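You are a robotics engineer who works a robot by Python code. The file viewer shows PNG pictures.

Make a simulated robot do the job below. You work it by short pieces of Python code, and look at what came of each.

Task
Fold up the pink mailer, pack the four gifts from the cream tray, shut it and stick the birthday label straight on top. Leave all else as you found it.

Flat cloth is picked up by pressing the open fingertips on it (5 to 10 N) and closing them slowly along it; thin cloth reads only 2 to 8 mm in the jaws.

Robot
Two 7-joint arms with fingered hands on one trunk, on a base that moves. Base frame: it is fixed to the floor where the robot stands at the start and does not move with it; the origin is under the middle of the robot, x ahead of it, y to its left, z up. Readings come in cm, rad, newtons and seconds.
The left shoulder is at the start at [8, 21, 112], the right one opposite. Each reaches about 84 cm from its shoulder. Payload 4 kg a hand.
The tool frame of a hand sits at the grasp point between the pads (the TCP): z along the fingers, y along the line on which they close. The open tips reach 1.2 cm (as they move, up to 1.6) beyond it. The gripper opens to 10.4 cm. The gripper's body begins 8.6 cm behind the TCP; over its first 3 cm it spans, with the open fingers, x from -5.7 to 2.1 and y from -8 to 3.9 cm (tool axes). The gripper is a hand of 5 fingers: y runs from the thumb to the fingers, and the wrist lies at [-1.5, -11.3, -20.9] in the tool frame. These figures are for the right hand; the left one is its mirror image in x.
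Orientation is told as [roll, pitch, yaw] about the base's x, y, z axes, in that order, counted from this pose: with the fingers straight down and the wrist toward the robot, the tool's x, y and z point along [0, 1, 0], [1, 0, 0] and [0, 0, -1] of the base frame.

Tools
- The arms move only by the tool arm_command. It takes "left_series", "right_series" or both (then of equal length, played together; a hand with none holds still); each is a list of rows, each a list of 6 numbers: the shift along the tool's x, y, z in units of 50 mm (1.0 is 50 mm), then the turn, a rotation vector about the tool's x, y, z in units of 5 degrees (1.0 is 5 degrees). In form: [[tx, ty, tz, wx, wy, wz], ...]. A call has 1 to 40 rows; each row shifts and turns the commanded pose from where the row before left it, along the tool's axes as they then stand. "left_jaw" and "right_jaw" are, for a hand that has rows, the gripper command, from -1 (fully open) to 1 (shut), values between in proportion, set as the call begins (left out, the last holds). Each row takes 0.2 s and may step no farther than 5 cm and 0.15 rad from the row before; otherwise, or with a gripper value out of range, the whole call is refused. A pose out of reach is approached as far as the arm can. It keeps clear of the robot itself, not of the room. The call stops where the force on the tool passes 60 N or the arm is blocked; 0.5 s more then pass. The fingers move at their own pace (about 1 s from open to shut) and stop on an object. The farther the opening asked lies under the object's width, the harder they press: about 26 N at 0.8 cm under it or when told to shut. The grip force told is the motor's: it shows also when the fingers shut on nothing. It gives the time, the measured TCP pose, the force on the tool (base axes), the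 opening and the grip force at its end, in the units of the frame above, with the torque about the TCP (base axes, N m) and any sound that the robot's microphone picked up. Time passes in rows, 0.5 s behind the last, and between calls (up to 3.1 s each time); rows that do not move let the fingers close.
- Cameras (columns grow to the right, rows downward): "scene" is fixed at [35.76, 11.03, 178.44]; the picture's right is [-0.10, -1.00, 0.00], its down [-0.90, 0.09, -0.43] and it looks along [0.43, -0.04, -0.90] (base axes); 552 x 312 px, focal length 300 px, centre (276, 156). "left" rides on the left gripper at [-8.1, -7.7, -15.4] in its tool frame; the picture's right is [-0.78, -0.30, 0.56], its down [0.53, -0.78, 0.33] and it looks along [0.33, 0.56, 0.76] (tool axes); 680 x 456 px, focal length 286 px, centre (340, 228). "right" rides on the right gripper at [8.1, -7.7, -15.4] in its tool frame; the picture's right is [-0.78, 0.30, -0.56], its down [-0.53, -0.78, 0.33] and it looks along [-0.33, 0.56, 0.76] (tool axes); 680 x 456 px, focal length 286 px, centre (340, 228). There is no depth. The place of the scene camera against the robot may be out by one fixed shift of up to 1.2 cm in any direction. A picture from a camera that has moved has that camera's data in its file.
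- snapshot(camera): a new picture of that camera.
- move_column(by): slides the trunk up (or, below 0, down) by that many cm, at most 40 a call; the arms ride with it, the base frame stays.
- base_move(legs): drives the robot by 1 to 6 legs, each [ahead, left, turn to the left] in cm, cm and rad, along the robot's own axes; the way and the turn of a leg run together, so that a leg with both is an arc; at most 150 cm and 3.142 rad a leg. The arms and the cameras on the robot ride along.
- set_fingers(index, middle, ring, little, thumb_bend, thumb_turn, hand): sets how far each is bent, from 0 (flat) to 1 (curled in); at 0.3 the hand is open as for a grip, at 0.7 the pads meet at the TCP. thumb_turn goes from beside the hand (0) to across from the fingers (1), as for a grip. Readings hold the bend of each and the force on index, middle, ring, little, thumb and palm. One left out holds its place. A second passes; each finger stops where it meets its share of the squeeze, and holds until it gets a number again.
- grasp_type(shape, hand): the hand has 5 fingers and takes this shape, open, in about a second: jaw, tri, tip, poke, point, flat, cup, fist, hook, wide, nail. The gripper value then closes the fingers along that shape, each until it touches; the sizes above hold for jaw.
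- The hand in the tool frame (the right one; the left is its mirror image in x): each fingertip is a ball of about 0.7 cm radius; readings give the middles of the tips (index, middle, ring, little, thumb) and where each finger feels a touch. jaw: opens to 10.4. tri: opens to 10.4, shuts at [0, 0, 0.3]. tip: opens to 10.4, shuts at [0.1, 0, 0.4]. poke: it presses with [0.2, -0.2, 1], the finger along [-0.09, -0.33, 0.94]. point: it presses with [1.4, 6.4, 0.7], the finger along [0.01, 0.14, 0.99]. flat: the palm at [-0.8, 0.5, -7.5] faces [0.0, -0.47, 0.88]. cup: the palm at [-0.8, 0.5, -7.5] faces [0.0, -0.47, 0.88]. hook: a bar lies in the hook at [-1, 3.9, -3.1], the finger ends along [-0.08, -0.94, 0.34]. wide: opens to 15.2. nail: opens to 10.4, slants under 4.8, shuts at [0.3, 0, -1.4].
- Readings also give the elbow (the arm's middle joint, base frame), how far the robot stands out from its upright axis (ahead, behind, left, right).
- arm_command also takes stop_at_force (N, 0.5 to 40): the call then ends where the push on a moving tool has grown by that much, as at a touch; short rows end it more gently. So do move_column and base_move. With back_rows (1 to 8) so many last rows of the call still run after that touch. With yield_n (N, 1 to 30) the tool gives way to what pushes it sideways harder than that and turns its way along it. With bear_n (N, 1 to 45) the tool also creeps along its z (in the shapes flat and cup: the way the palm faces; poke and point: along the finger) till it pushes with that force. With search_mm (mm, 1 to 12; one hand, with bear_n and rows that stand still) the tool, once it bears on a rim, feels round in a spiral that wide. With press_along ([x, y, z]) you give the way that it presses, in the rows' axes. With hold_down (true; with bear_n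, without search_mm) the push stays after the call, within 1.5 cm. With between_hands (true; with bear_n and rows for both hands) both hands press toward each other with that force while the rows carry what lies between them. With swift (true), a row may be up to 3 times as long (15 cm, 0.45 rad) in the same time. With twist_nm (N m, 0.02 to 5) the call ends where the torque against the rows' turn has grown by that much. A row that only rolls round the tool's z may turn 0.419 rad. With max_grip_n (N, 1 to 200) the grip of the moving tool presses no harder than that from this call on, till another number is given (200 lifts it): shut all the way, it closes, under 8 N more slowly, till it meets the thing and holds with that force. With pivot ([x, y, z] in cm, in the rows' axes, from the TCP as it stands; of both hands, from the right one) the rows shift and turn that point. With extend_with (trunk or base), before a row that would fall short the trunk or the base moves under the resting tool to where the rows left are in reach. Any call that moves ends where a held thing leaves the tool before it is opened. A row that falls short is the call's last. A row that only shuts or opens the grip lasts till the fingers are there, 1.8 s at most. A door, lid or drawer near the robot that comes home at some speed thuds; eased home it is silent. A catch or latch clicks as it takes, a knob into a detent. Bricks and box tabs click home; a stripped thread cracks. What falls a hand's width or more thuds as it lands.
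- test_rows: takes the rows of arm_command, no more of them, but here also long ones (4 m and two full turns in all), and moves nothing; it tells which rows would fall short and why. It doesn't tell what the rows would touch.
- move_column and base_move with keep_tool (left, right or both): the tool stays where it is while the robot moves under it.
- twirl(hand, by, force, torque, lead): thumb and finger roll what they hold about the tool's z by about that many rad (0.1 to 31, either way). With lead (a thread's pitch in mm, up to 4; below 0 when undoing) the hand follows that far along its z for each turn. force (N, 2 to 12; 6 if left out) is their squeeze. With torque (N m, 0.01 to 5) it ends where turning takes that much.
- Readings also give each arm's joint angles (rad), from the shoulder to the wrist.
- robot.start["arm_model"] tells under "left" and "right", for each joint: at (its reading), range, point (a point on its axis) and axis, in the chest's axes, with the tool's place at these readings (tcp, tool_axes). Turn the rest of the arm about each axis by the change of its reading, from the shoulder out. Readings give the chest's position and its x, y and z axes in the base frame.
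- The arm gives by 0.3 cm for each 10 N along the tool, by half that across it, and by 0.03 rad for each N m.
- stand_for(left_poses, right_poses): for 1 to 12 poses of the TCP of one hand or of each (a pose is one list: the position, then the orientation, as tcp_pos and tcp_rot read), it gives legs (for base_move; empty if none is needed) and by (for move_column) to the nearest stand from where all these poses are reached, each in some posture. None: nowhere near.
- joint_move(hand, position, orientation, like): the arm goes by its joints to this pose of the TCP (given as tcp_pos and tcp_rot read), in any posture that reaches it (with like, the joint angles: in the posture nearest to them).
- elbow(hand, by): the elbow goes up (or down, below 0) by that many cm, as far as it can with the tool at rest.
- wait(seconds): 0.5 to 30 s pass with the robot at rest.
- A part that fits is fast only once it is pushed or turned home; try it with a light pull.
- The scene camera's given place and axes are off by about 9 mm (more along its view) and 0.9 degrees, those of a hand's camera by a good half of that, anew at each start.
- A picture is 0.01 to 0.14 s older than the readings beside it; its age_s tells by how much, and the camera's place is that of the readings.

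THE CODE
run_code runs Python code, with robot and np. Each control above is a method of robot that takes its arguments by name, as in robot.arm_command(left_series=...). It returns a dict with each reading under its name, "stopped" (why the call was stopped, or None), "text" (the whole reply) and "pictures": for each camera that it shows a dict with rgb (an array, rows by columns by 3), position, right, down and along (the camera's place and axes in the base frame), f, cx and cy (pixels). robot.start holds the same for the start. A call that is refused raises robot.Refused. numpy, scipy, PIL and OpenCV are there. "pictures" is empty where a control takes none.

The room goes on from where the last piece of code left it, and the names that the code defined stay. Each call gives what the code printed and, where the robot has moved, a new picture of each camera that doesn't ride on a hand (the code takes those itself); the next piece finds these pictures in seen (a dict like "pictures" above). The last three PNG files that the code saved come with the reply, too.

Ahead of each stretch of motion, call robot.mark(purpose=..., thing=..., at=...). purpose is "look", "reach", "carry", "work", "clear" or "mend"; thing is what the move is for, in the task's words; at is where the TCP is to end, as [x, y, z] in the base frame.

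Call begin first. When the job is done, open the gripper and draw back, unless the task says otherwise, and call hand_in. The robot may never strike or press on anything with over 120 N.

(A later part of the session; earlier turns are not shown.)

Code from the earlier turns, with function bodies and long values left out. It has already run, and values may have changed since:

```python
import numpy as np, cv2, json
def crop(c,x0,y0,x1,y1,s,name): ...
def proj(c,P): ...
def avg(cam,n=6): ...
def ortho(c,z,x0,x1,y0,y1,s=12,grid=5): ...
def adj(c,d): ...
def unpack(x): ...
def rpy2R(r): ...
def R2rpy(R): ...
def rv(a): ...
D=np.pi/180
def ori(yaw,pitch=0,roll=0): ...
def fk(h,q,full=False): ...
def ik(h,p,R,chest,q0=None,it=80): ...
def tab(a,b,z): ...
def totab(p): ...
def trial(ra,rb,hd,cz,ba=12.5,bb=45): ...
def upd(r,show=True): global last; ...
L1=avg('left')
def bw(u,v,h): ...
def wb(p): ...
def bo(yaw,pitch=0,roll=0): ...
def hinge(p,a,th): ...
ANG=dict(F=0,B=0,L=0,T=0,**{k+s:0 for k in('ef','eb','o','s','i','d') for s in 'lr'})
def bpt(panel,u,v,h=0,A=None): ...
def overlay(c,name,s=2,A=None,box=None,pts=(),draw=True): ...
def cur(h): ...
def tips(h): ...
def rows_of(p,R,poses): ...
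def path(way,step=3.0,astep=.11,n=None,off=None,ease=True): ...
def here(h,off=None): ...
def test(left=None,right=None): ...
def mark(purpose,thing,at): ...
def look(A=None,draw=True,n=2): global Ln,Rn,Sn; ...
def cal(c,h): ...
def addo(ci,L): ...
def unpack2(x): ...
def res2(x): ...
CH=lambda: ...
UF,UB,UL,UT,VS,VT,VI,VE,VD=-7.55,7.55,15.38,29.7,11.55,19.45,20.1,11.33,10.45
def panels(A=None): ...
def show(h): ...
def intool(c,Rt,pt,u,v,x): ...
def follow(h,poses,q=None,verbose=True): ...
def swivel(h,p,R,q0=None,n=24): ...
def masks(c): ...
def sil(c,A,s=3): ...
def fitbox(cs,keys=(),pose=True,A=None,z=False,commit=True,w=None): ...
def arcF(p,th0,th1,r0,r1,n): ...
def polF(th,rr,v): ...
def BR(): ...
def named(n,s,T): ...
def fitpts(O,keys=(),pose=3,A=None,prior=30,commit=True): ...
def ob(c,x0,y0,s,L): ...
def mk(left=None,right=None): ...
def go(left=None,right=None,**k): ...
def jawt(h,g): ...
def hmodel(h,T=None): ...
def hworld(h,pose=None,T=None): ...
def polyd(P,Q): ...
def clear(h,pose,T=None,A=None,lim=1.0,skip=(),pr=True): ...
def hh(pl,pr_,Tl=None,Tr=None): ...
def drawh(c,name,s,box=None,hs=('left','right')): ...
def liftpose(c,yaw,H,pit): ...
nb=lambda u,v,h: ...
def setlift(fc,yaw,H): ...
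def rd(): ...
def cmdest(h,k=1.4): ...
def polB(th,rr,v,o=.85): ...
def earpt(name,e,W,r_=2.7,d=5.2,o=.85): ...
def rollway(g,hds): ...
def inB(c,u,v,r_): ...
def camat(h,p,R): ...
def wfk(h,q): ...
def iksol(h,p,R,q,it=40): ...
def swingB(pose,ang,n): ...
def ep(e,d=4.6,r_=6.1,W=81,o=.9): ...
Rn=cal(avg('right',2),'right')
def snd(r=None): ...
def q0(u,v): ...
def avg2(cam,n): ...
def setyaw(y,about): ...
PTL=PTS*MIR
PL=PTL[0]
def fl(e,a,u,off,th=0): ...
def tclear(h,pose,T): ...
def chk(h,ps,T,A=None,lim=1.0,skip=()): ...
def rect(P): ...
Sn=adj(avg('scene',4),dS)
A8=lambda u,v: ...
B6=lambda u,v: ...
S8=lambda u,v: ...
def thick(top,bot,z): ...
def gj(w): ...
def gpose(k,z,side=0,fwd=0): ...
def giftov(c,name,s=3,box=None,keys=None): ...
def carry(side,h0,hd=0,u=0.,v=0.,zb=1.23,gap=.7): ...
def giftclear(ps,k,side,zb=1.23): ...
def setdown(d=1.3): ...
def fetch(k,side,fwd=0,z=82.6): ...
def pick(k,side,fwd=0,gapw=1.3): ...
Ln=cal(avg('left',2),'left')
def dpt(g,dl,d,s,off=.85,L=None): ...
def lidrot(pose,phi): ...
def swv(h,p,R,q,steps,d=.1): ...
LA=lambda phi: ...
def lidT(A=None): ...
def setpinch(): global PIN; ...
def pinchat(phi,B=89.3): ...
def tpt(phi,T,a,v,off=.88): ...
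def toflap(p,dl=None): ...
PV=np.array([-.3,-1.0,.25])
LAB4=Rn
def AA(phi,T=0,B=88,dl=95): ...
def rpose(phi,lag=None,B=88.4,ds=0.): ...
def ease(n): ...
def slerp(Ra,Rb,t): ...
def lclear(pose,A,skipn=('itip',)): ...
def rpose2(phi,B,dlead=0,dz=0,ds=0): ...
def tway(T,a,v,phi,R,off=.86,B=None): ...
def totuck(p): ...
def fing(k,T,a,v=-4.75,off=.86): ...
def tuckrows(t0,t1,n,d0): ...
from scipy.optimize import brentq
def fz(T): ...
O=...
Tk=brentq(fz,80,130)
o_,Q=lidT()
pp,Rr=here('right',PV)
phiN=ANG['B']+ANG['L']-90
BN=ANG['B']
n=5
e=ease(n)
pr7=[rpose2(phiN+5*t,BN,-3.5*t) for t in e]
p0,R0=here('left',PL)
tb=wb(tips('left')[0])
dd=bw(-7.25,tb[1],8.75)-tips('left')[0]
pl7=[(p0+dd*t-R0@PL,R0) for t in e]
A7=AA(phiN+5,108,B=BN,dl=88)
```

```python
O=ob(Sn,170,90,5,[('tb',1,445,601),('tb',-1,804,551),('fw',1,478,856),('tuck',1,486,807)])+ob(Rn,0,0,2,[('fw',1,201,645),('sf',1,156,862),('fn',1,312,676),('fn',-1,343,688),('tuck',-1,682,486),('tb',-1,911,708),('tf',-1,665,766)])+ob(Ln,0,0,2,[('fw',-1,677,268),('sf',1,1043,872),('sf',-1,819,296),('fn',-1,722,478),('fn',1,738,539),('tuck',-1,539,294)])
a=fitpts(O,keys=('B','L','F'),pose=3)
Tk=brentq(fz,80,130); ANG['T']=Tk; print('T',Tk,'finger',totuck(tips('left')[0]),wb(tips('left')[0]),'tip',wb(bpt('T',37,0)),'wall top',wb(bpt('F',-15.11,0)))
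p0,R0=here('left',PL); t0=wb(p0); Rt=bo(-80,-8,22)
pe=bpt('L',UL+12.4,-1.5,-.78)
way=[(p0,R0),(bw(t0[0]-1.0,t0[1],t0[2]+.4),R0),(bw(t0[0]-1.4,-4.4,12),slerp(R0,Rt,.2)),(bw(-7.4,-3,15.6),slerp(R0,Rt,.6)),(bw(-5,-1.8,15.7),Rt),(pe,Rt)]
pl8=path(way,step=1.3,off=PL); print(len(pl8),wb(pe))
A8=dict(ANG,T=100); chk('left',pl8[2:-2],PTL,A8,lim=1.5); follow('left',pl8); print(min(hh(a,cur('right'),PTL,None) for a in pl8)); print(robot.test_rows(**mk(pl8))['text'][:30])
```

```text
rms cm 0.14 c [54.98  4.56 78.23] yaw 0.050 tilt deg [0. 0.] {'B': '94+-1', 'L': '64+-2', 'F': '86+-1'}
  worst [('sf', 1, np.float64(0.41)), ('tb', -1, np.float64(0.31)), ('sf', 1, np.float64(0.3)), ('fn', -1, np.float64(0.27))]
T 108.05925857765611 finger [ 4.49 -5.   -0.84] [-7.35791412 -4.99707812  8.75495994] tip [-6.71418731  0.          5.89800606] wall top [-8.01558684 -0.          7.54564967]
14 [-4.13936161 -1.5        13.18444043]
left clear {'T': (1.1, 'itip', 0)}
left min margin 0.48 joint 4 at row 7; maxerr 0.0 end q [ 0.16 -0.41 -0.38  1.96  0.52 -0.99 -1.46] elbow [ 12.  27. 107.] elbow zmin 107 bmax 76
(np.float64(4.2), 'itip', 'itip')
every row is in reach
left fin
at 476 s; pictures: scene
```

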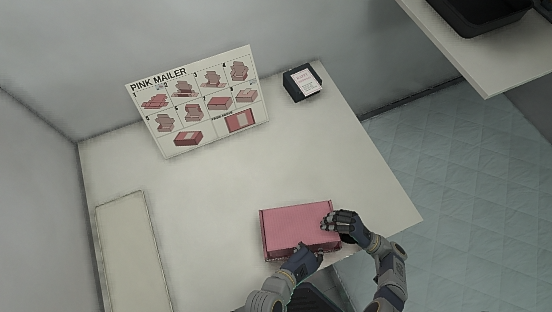

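```python
mark('reach','lid of the pink mailer',pl8[-1][0])
r=go(left=pl8); snd(); show('right')
ANG['T']=99
look()
```

```text
t 480.1 stopped: None
left pos [50.92, 9.37, 91.12] rot [0.389, -0.142, -1.342] F [1.3, -0.7, -0.8] T [0.03, 0.02, -0.03] w 9.6 ff [0.0, 0.0, 0.0, 0.1, 0.0, 0.0]
   q [0.175, -0.414, -0.396, 1.962, 0.515, -0.976, -1.47] elbow [11.73, 27.22, 107.32] chest [17.6, 7.6, 133.72]
   box [-3.82  5.01 12.89] miss [ 0.18 -0.03  0.14] 0.007
  SOUND: []
right pos [53.89, -2.36, 90.05] rot [1.147, -1.163, 0.09] F [-0.7, 1.7, 3.9] T [0.03, -0.07, 0.0] w 0.01 ff [11.8, 9.2, 1.8, 0.0, 18.5, 0.1]
   q [-0.468, 0.157, 1.306, 0.651, 1.555, -1.967, -1.96] elbow [28.12, -9.57, 104.27] chest [17.6, 7.6, 133.72]
   touch [[0.36, -0.47, 0.25], [-1.2, -0.56, 0.38], [-2.81, -0.45, -0.22], None, [-0.18, -1.27, 0.34]]
at 480 s; pictures: scene, a.png, b.png, c.png
```

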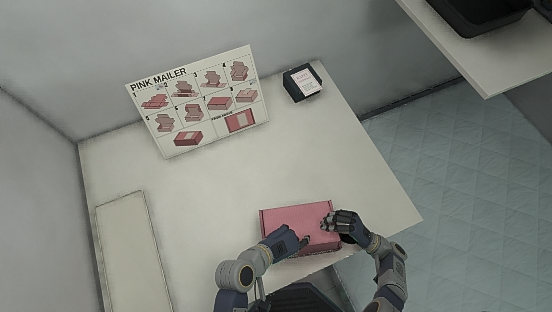

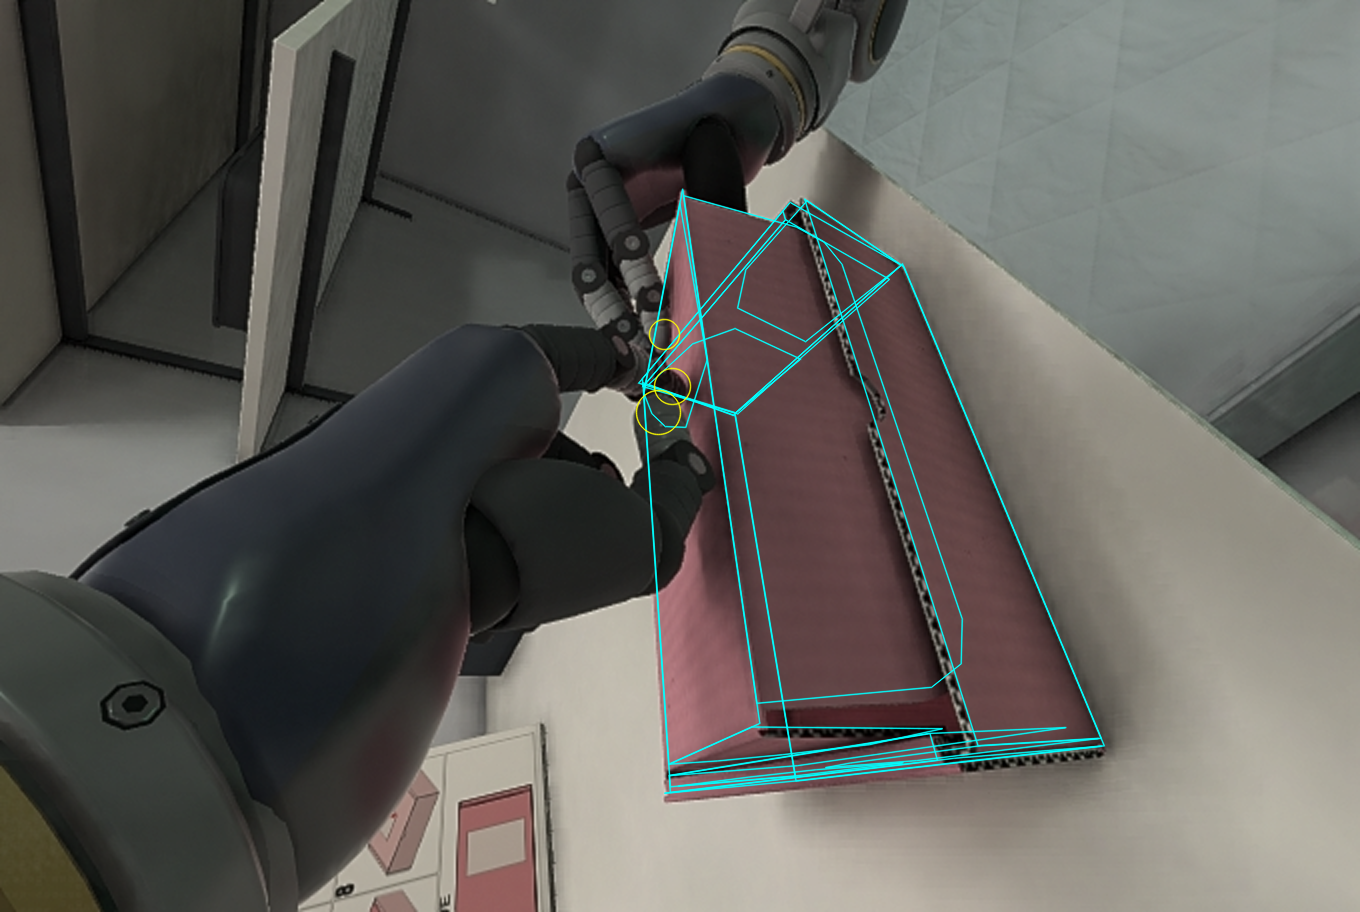

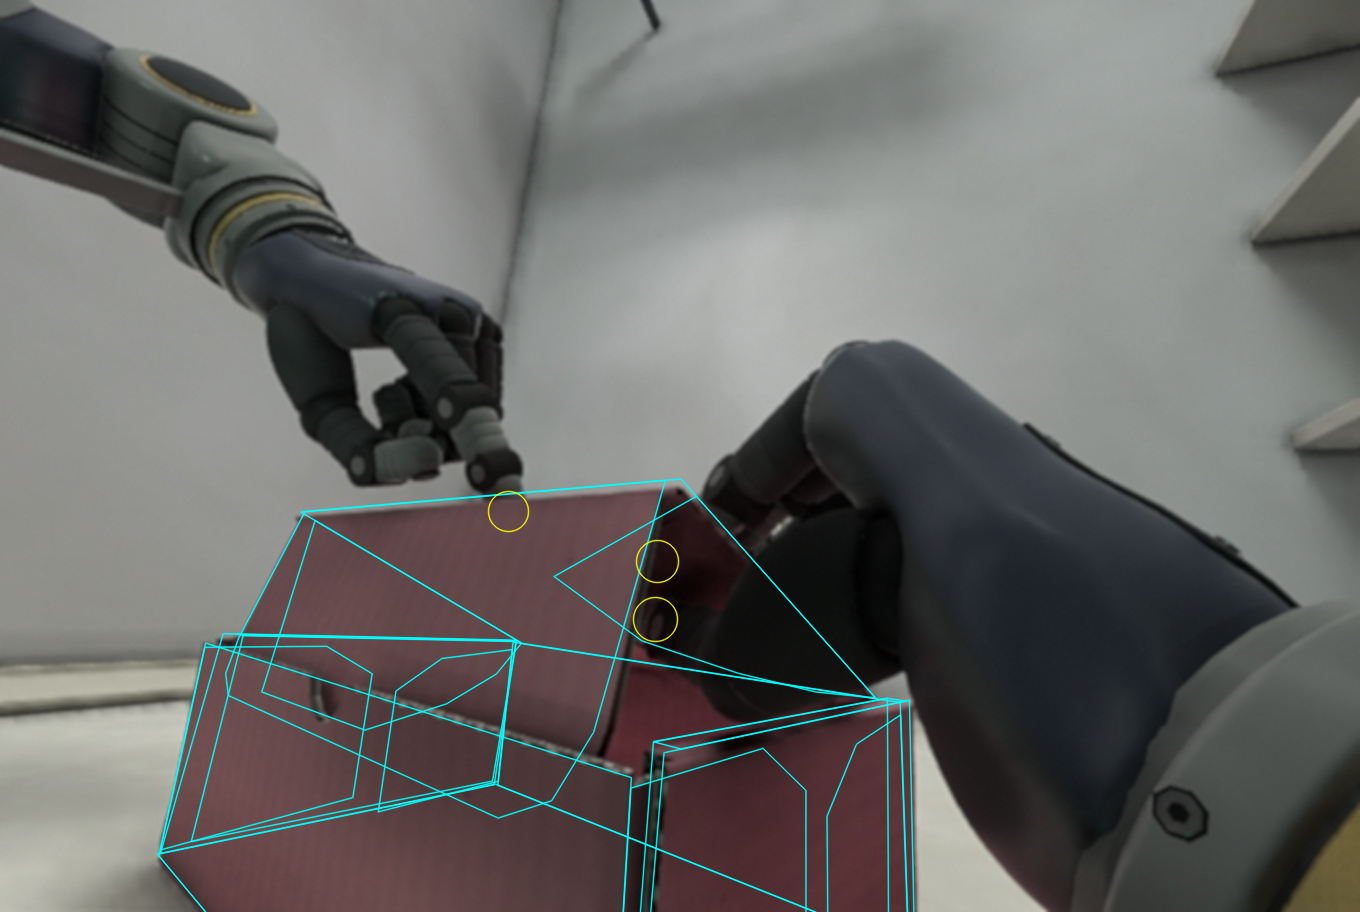

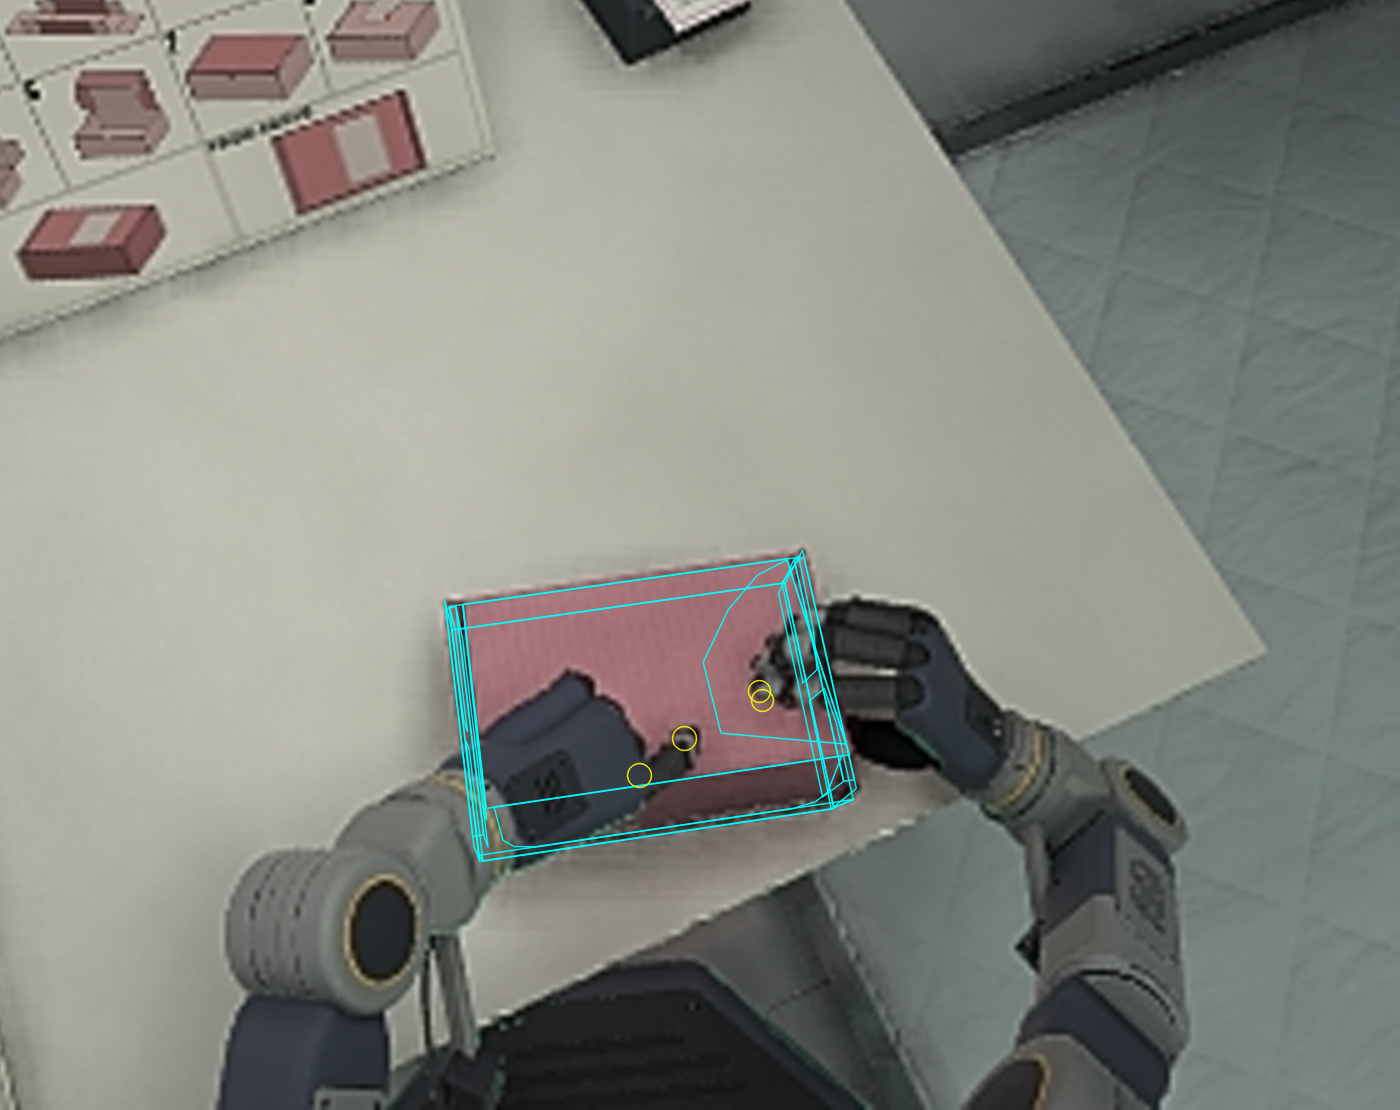

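```python
p,R=cur('right'); print((np.array(tips('right'))-p)@R)
for w in(2.0,2.4,2.8): print(w,gj(w),jawt('right',gj(w)).round(2)[[0,1,4]])
TJo=jawt('right',gj(2.3))
vdir=BR()[:,1]
Rw=rv(BR()@np.array([0,6*D,0]))@R
pr9=[(p,R)]*2+path([(p,R),(p-vdir*3+[0,0,.0],R),(p-vdir*5.5,R),(p-vdir*9+[0,0,.8],Rw)],step=1.1)
print(len(pr9)); follow('right',pr9)
for x in pr9[::2]: print(wb(x[0]).round(1),clear('right',x,TJo,None,1.0,('dr',),pr=False),tclear('right',x,TJo))
pl0,Rl=cur('left'); pl9=[(pl0+[0,0,-.3*min(1,(i+1)/2)],Rl) for i in range(len(pr9))]
print(robot.test_rows(**mk(pl9,pr9))['text'][:30])
```

```text
[[ 0.42 -0.14  0.33]
 [-1.07  0.02  0.46]
 [-2.85  0.09 -0.16]
 [-4.22  0.22 -1.26]
 [-0.14 -1.86  0.23]]
2.0 0.6153846153846154 [[ 0.6   1.7   0.38]
 [-1.1   1.7   0.4 ]
 [ 0.   -1.8   0.28]]
2.4 0.5384615384615385 [[ 0.6   1.9   0.38]
 [-1.1   1.9   0.4 ]
 [ 0.   -2.    0.28]]
2.8 0.46153846153846156 [[ 0.6   2.1   0.37]
 [-1.1   2.1   0.4 ]
 [ 0.   -2.2   0.27]]
13
right min margin -0.13 joint 6 at row 12; maxerr 0.0 end q [ 0.15  0.29  1.17  0.61  1.15 -2.14 -1.8 ] elbow [ 33. -13. 105.] elbow zmin 104 bmax 33
[-1.4 -6.9 11.8] [('L', 'ttip', np.float64(0.7)), ('efr', 'thumb', np.float64(0.3)), ('or', 'thumb', np.float64(-0.1)), ('sr', 'thumb', np.float64(-0.2)), ('ir', 'thumb', np.float64(-0.2)), ('table', 'wrist', np.float64(-0.3))] (np.float64(2.2), 'wrist')
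[-1.4 -7.4 11.8] [('L', 'ttip', np.float64(0.7)), ('efr', 'thumb', np.float64(0.3)), ('or', 'thumb', np.float64(-0.2)), ('sr', 'thumb', np.float64(-0.2)), ('ir', 'thumb', np.float64(-0.1)), ('table', 'wrist', np.float64(-0.3))] (np.float64(2.3), 'wrist')
[-1.4 -8.9 11.8] [('L', 'ttip', np.float64(0.7)), ('efr', 'thumb', np.float64(0.5)), ('or', 'thumb', np.float64(0.0)), ('sr', 'thumb', np.float64(0.0)), ('ir', 'thumb', np.float64(0.3)), ('table', 'wrist', np.float64(-0.3))] (np.float64(2.6), 'wrist')
[ -1.4 -10.9  11.8] [('L', 'ttip', np.float64(0.7)), ('or', 'thumb', np.float64(0.8)), ('sr', 'thumb', np.float64(0.8)), ('ir', 'thumb', np.float64(1.0)), ('table', 'wrist', np.float64(-0.3))] (np.float64(3.0), 'wrist')
[ -1.4 -12.9  11.8] [('table', 'wrist', np.float64(-0.1))] (np.float64(3.6), 'wrist')
[ -1.4 -14.7  12.2] [('table', 'wrist', np.float64(0.8))] (np.float64(4.8), 'wrist')
[ -1.4 -15.9  12.6] [] (np.float64(5.7), 'wrist')
every row is in reach
left fin
at 480 s; pictures: scene
```

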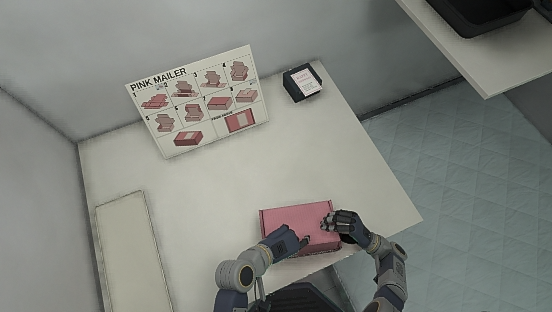

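```python
TJo=jawt('right',gj(2.0)); TT=np.array([0,-1.8,.28])
pt=p+R@TT; ud=BR()[:,0]
def Rx(a,b=0): return rv(BR()@np.array([0,b*D,0]))@rv(-ud*a*D)@R
way=[(pt,R),(pt-vdir*.6+[0,0,.05],Rx(4)),(pt-vdir*3+[0,0,.15],Rx(10,1)),(pt-vdir*5.5+[0,0,.2],Rx(13,3)),(pt-vdir*9+[0,0,.8],Rx(17,8))]
pr9=[(p,R)]+path(way,step=1.1,astep=.06,off=TT)
print(len(pr9)); follow('right',pr9)
for x in pr9[::2]: print(wb(x[0]).round(1),clear('right',x,TJo,None,1.0,('dr',),pr=False),tclear('right',x,TJo))
pl9=[(pl0+[0,0,-.3*min(1,(i+1)/2)],Rl) for i in range(len(pr9))]
print(robot.test_rows(**mk(pl9,pr9))['text'][:30]); print(min(hh(pl9[-1],x,PTL,TJo) for x in pr9))
```

```text
13
right min margin -0.00 joint 6 at row 12; maxerr 0.0 end q [-0.2   0.19  1.27  0.98  1.23 -2.01 -1.74] elbow [ 30. -11. 104.] elbow zmin 104 bmax 33
[-1.4 -6.9 11.8] [('L', 'ttip', np.float64(0.6)), ('efr', 'thumb', np.float64(0.4)), ('or', 'thumb', np.float64(-0.0)), ('sr', 'thumb', np.float64(-0.1)), ('ir', 'thumb', np.float64(-0.1)), ('table', 'wrist', np.float64(-0.3))] (np.float64(2.2), 'wrist')
[-1.4 -7.3 11.9] [('L', 'ttip', np.float64(0.5)), ('efr', 'thumb', np.float64(0.7)), ('or', 'thumb', np.float64(0.2)), ('sr', 'thumb', np.float64(0.2)), ('ir', 'thumb', np.float64(0.3))] (np.float64(3.3), 'wrist')
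[-1.4 -8.8 11.9] [('L', 'ttip', np.float64(0.5)), ('or', 'thumb', np.float64(0.7)), ('sr', 'thumb', np.float64(0.7)), ('ir', 'thumb', np.float64(0.9))] (np.float64(4.9), 'wrist')
[ -1.4 -10.7  12. ] [('L', 'ttip', np.float64(0.5))] (np.float64(6.5), 'wrist')
[ -1.3 -12.6  12. ] [] (np.float64(7.8), 'wrist')
[ -1.3 -14.2  12.3] [] (np.float64(9.2), 'wrist')
[ -1.2 -15.3  12.5] [] (np.float64(10.1), 'thumb')
every row is in reach
left fin
(np.float64(4.1), 'itip', 'itip')
at 480 s; pictures: scene
```

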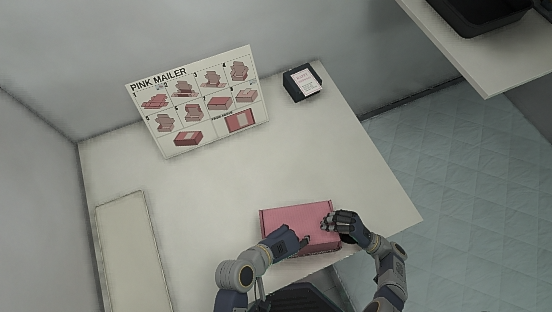

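```python
best=None
for b in(8,16,22):
    for yz in(-12,0,12):
        Z=lambda t:rv([0,0,yz*t*D])
        way=[(pt,R),(pt-vdir*.6+[0,0,.05],Rx(4,b*.05)),(pt-vdir*3+[0,0,.15],Z(.2)@Rx(10,b*.3)),(pt-vdir*5.5+[0,0,.2],Z(.5)@Rx(13,b*.55)),(pt-vdir*9+[0,0,.8],Z(1)@Rx(17,b))]
        ps=[(p,R)]+path(way,step=1.1,astep=.08,off=TT); o=follow('right',ps,verbose=False)
        m=np.mean([x[0] for x in o]); print(b,yz,len(ps),round(min(x[0] for x in o),2),round(o[-1][0],2))
        if best is None or m>best[0]: best=(m,ps,b,yz)
pr9=best[1]; print(best[2:]); chk('right',pr9[1:],TJo,None,.6,('dr',))
pl9=[(pl0+[0,0,-.3*min(1,(i+1)/2)],Rl) for i in range(len(pr9))]
tx=robot.test_rows(**mk(pl9,pr9))['text']; print(tx[:30])
assert tx.startswith('every')
mark('clear','lid of the pink mailer',pr9[-1][0])
r=go(left=pl9,right=pr9,right_jaw=gj(2.0)); snd()
ANG['dr']=105
look()
```

```text
8 -12 13 0.04 0.51
8 0 13 -0.0 -0.0
8 12 13 -0.15 -0.15
16 -12 13 0.04 0.61
16 0 13 0.04 0.05
16 12 13 -0.11 -0.11
22 -12 13 0.04 0.67
22 0 13 0.04 0.08
22 12 13 -0.08 -0.08
(22, -12)
right clear {'efr': (0.5, 'thumb', 0), 'or': (0.1, 'thumb', 0), 'sr': (0.1, 'thumb', 0), 'ir': (0.1, 'thumb', 0), 'L': (0.4, 'ttip', 4)}
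every row is in reach
left fin
t 483.6 stopped: None
left pos [50.84, 9.33, 90.69] rot [0.39, -0.144, -1.34] F [0.5, 1.7, 2.3] T [-0.11, -0.01, 0.06] w 0.01 ff [1.8, 0.1, 0.0, 0.0, 0.0, 0.0]
   q [0.173, -0.421, -0.389, 1.955, 0.525, -0.965, -1.482] elbow [11.77, 26.77, 107.25] chest [17.61, 7.52, 133.71]
   touch [[-1.81, 6.39, 0.36], None, None, None, None]
   box [-3.9   4.97 12.46] miss [-0.08 -0.04 -0.13] 0.003
right pos [55.06, -11.12, 90.51] rot [0.796, -0.722, 0.226] F [0.1, -1.0, 0.1] T [0.01, -0.03, -0.01] w 2.18 ff [0.1, 0.0, 0.0, 0.1, 0.1, 0.0]
   q [-0.682, -0.283, 1.066, 1.213, 1.943, -1.351, -1.494] elbow [17.32, -18.22, 105.37] chest [17.61, 7.52, 133.71]
   box [ -0.71 -15.66  12.28] miss [ 0.11 -0.05  0.02] 0.005
  SOUND: []
at 484 s; pictures: scene, a.png, b.png, c.png
```

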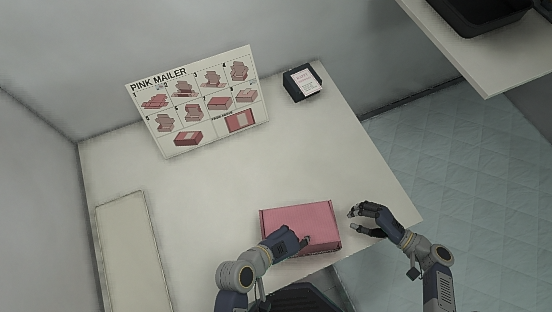

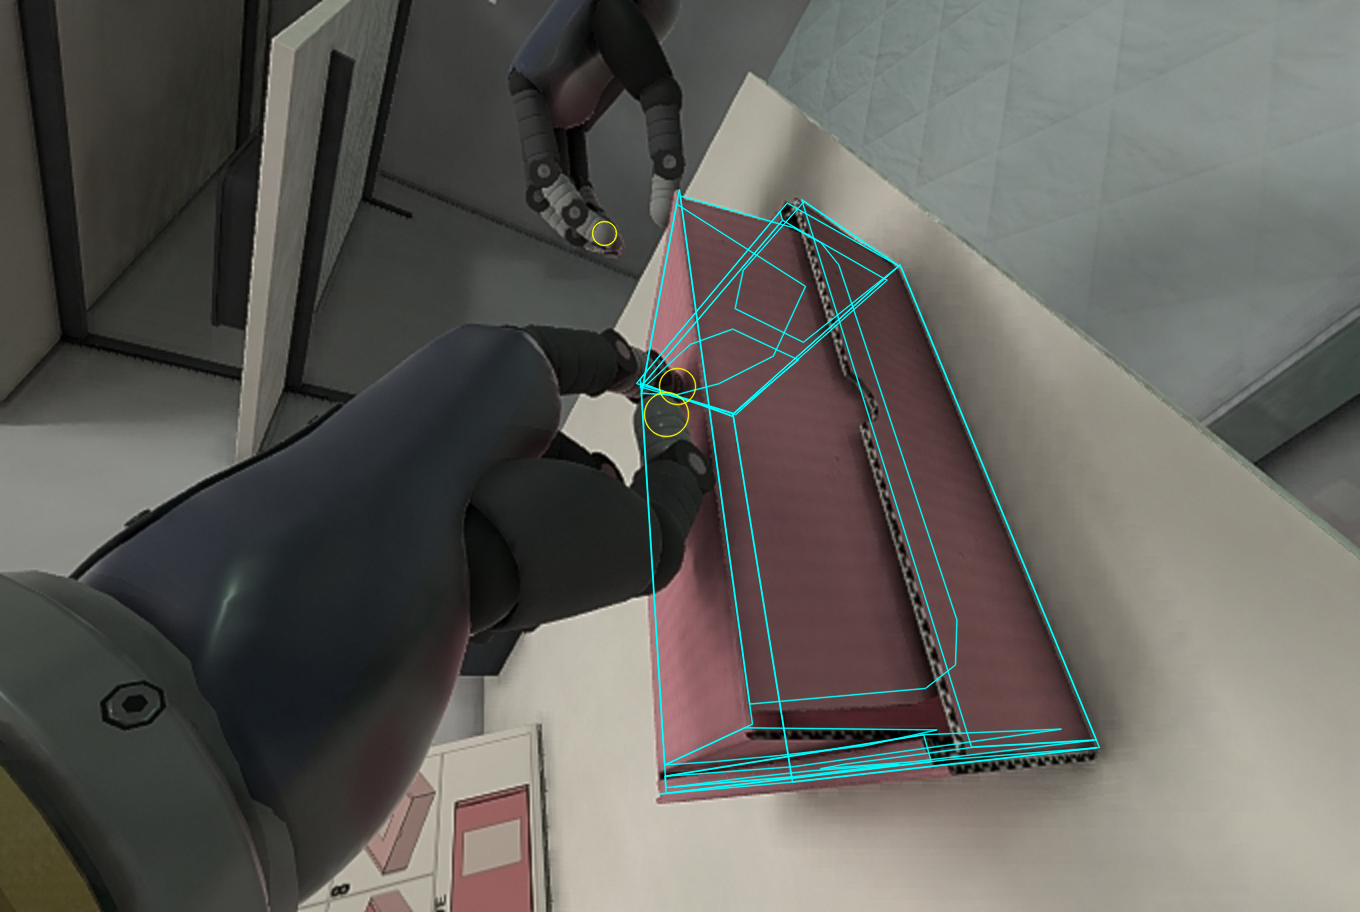

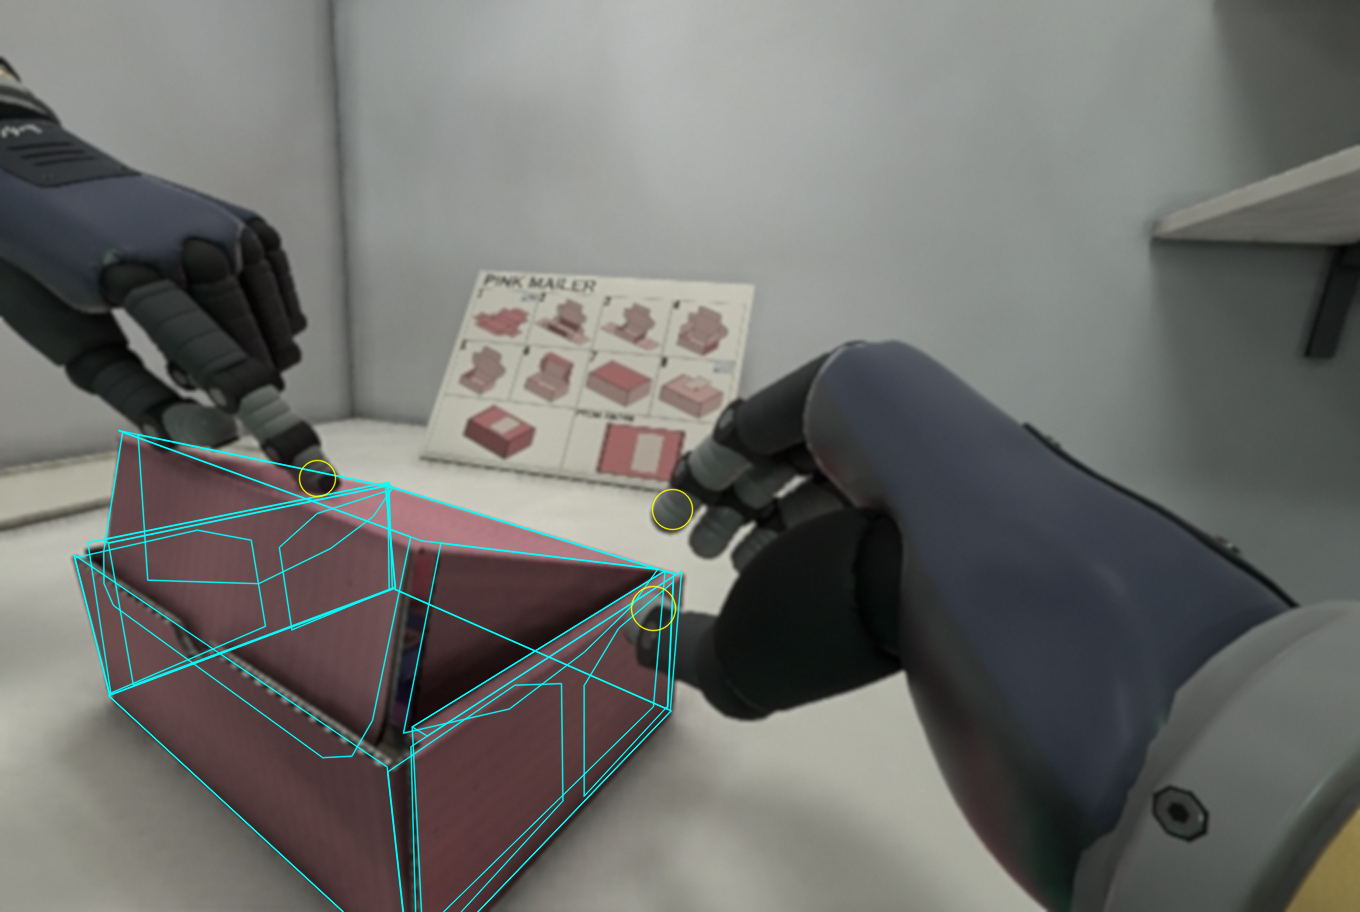

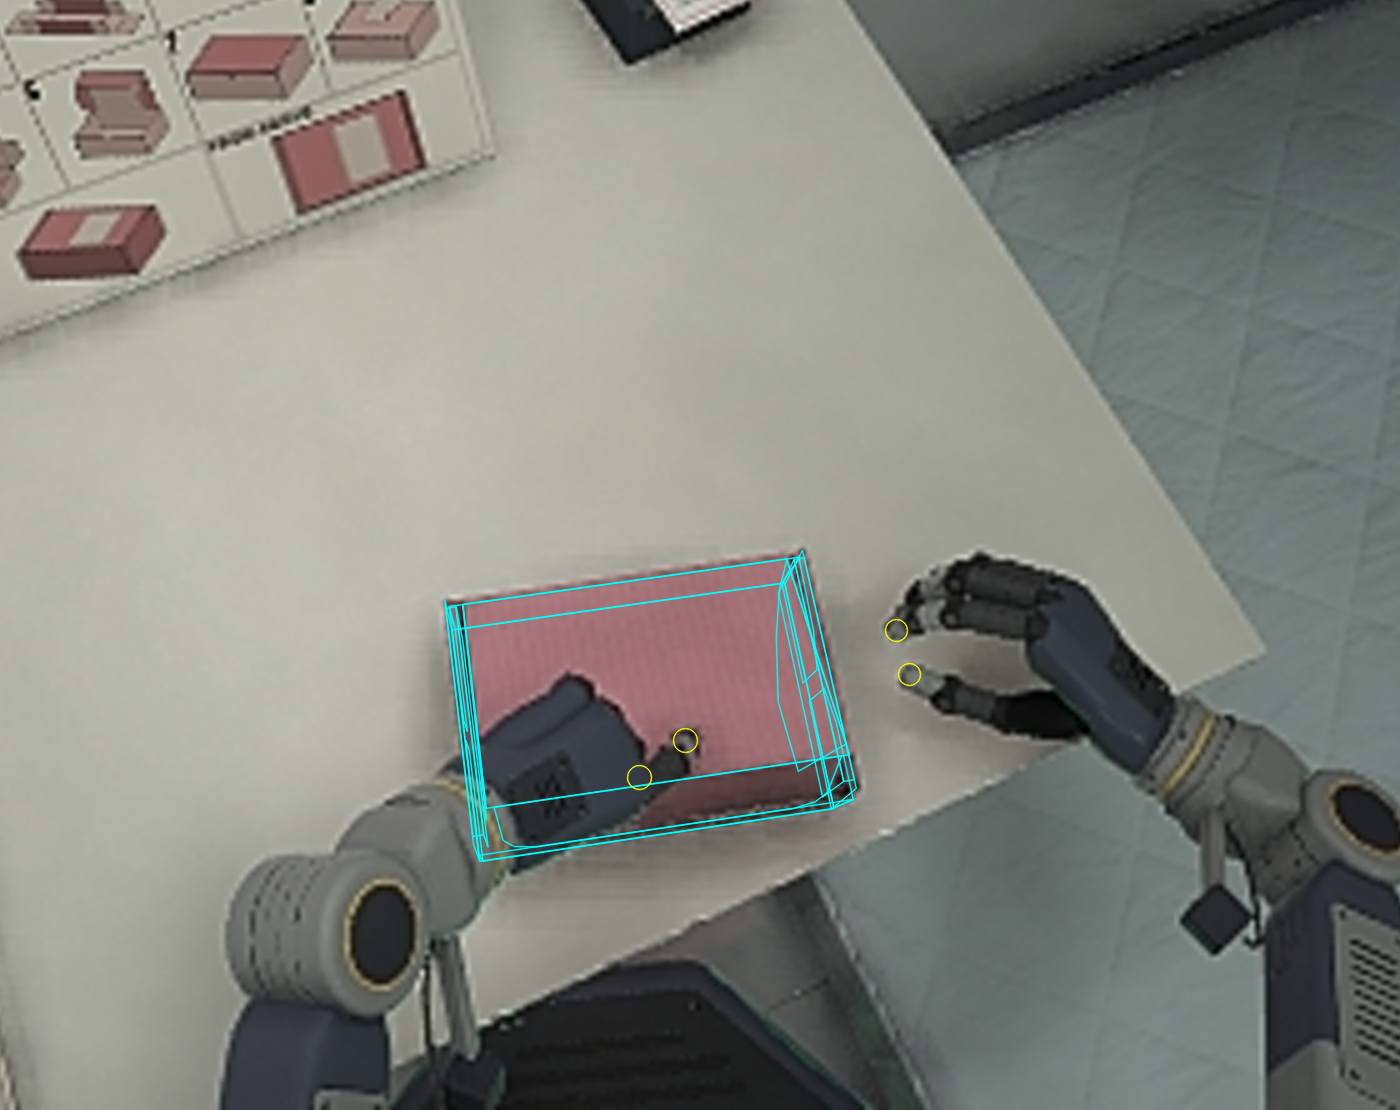

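```python
p0,R0=here('left',PL); o_,Q=lidT(); f0=Q.T@(p0-o_); print(f0-[UL,0,0],wb(p0))
phiN=ANG['B']+ANG['L']-90; Re=bo(-76,-8,18)
n=12; e=ease(n); pl10=[]
for t in e:
    A=AA(phiN+(93.3-phiN)*t,95,B=ANG['B']-1.5*t); R=slerp(R0,Re,t); pl10.append((bpt('L',f0[0],f0[1],f0[2],A)-R@PL,R))
print(wb(pl10[-1][0]+Re@PL)); follow('left',pl10); print(lclear(pl10[-1],AA(91,90,B=93)))
mark('work','lid of the pink mailer',pl10[-1][0])
r=go(left=pl10,stop_at_force=10); snd(); print(wb(tips('left')[0]))
ANG.update(AA(91,90,B=93,dl=89))
look(draw=False)
```

```text
[12.17285936 -1.57265593 -0.581563  ] [-4.00312395 -1.57265593 12.91535045]
[-4.91644056 -1.57265593  7.70486153]
left min margin 0.62 joint 4 at row 0; maxerr 0.0 end q [ 0.19 -0.43 -0.38  1.8   0.57 -0.86 -1.51] elbow [ 11.  27. 107.] elbow zmin 107 bmax 73
(1.3, 'L', 'ttip')
t 486.6 stopped: None
left pos [49.64, 9.15, 85.75] rot [0.315, -0.152, -1.284] F [-2.7, 2.0, 7.0] T [-0.48, -0.03, -0.1] w 0.01 ff [7.0, 0.0, 0.0, 0.1, 0.0, 0.0]
   q [0.171, -0.428, -0.368, 1.801, 0.593, -0.86, -1.517] elbow [11.37, 26.75, 107.09] chest [17.54, 7.61, 133.72]
   touch [[-1.68, 6.62, 0.5], None, None, None, None]
   box [-5.11  4.85  7.52] miss [ 0.1  -0.1   0.34] 0.015
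  SOUND: []
[-4.83141655 -1.57729449  8.15376907]
at 487 s; pictures: scene, a.png, b.png, c.png
```

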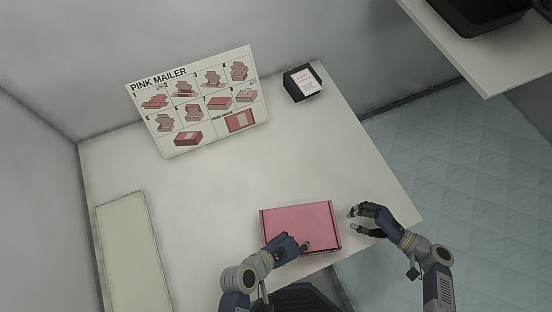

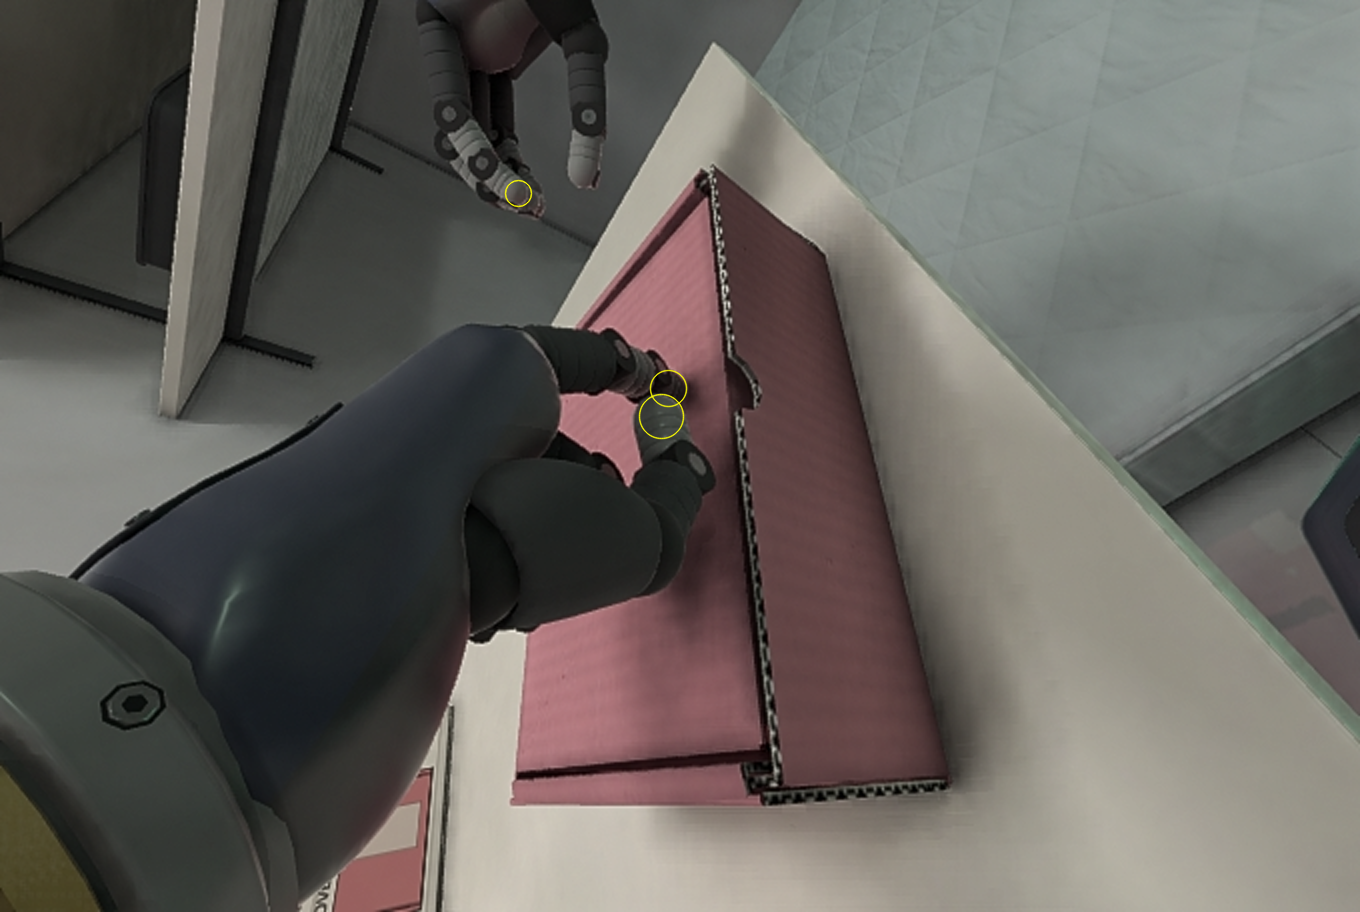

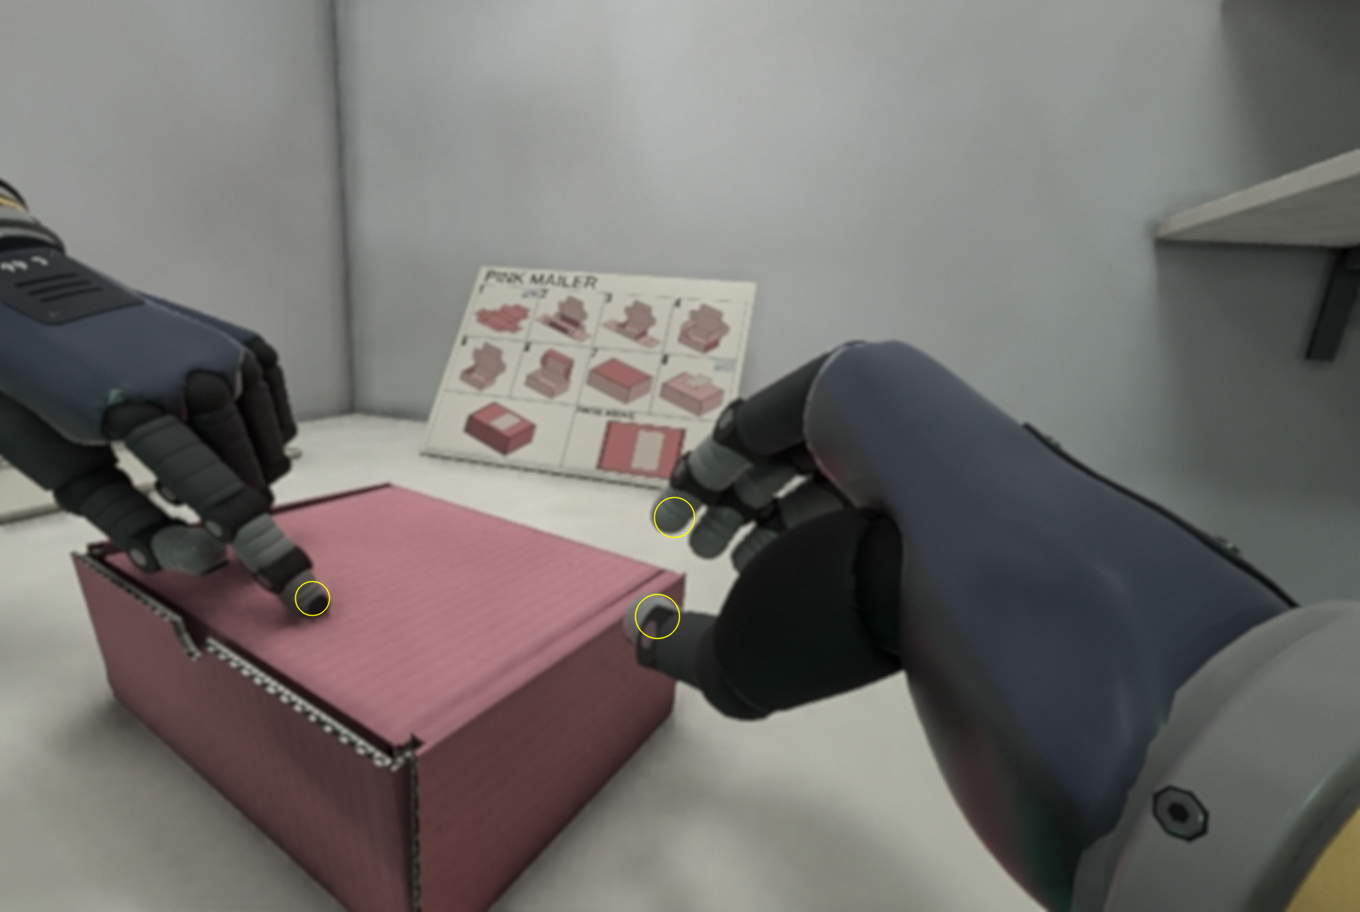

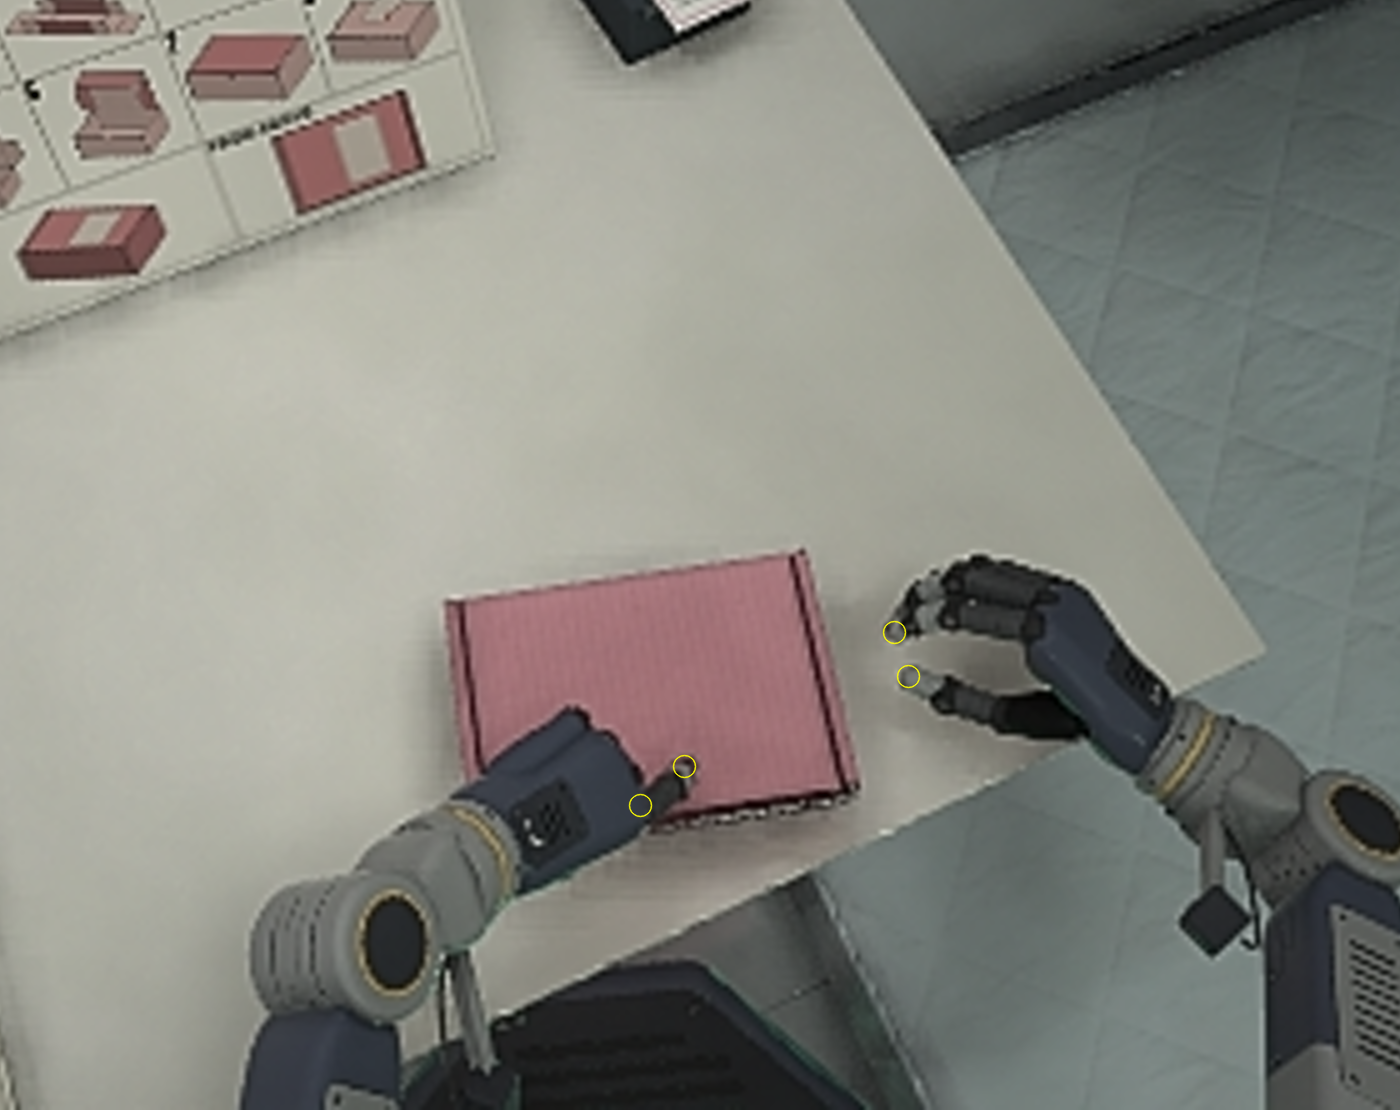

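```python
CLOSED=(Ln,Rn,Sn)
names=[k for k,v in globals().items() if isinstance(v,dict) and 'rgb' in v]
cardc=np.array(tab(60,40,85)); 
for k in names:
    c=globals()[k]
    try:
        uv=proj(c,cardc); print(k,np.round(c['position']),np.round(uv),round(float(np.linalg.norm(cardc-c['position']))))
    except Exception as ex: print(k,'err')
```

```text
S0 [ 36.  11. 178.] [236. 112.] 113
L0 [ 45.  19. 108.] [316.  20.] 60
Sa [ 36.  11. 178.] [236. 112.] 113
La [ 45.  19. 108.] [316.  20.] 60
Sc [ 36.  12. 179.] [244. 113.] 114
L1 [ 62.  27. 118.] [421.  84.] 50
R1 [ 61.  -9. 120.] [117. -23.] 60
R2 [ 60.  -9. 120.] [117. -25.] 60
Ln [36. 15. 97.] [177. 410.] 65
Rn [ 40. -20.  98.] [331. 216.] 73
Sn [ 36.  12. 179.] [244. 113.] 114
L2 [52. 11. 95.] [ 20. 395.] 50
R3 [ 25. -19.  96.] [537. -19.] 85
Lc [ 45.  20. 108.] [319.  17.] 59
L4 [47. 24. 99.] [ 45. 521.] 55
R4 [ 41.   5. 100.] [418.   5.] 63
LAB1 [ 58. -18. 117.] [197. 129.] 65
LAB2 [ 49. -14. 109.] [234. 151.] 65
S5 [ 36.  12. 179.] [244. 113.] 114
L6 [48. 23. 96.] [ -3. 637.] 52
R6 [ 43.   1. 104.] [466.  36.] 63
R12 [ 43.   2. 104.] [466.  37.] 63
Lm [ 45.  20. 108.] [319.  17.] 59
S6 [ 36.  12. 179.] [244. 113.] 114
La_ [49. 26. 95.] [-26. 628.] 52
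Lb_ [49. 26. 95.] [-30. 630.] 52
SG [ 36.  12. 179.] [244. 113.] 114
LG1 [ 27.  39. 108.] [ 433. -176.] 79
LAB3 [ 58. -25. 109.] [246. 188.] 66
LAB4 [ 56. -13. 109.] [345. 134.] 59
at 487 s; pictures: none, as the robot has not moved
```

```python
crop(LAB4,270,50,410,190,8,'a.png'); crop(Rn,200,125,390,255,7,'b.png'); crop(L1,300,0,560,150,5,'c.png')
```

```text
at 487 s; pictures: a.png, b.png, c.png
```

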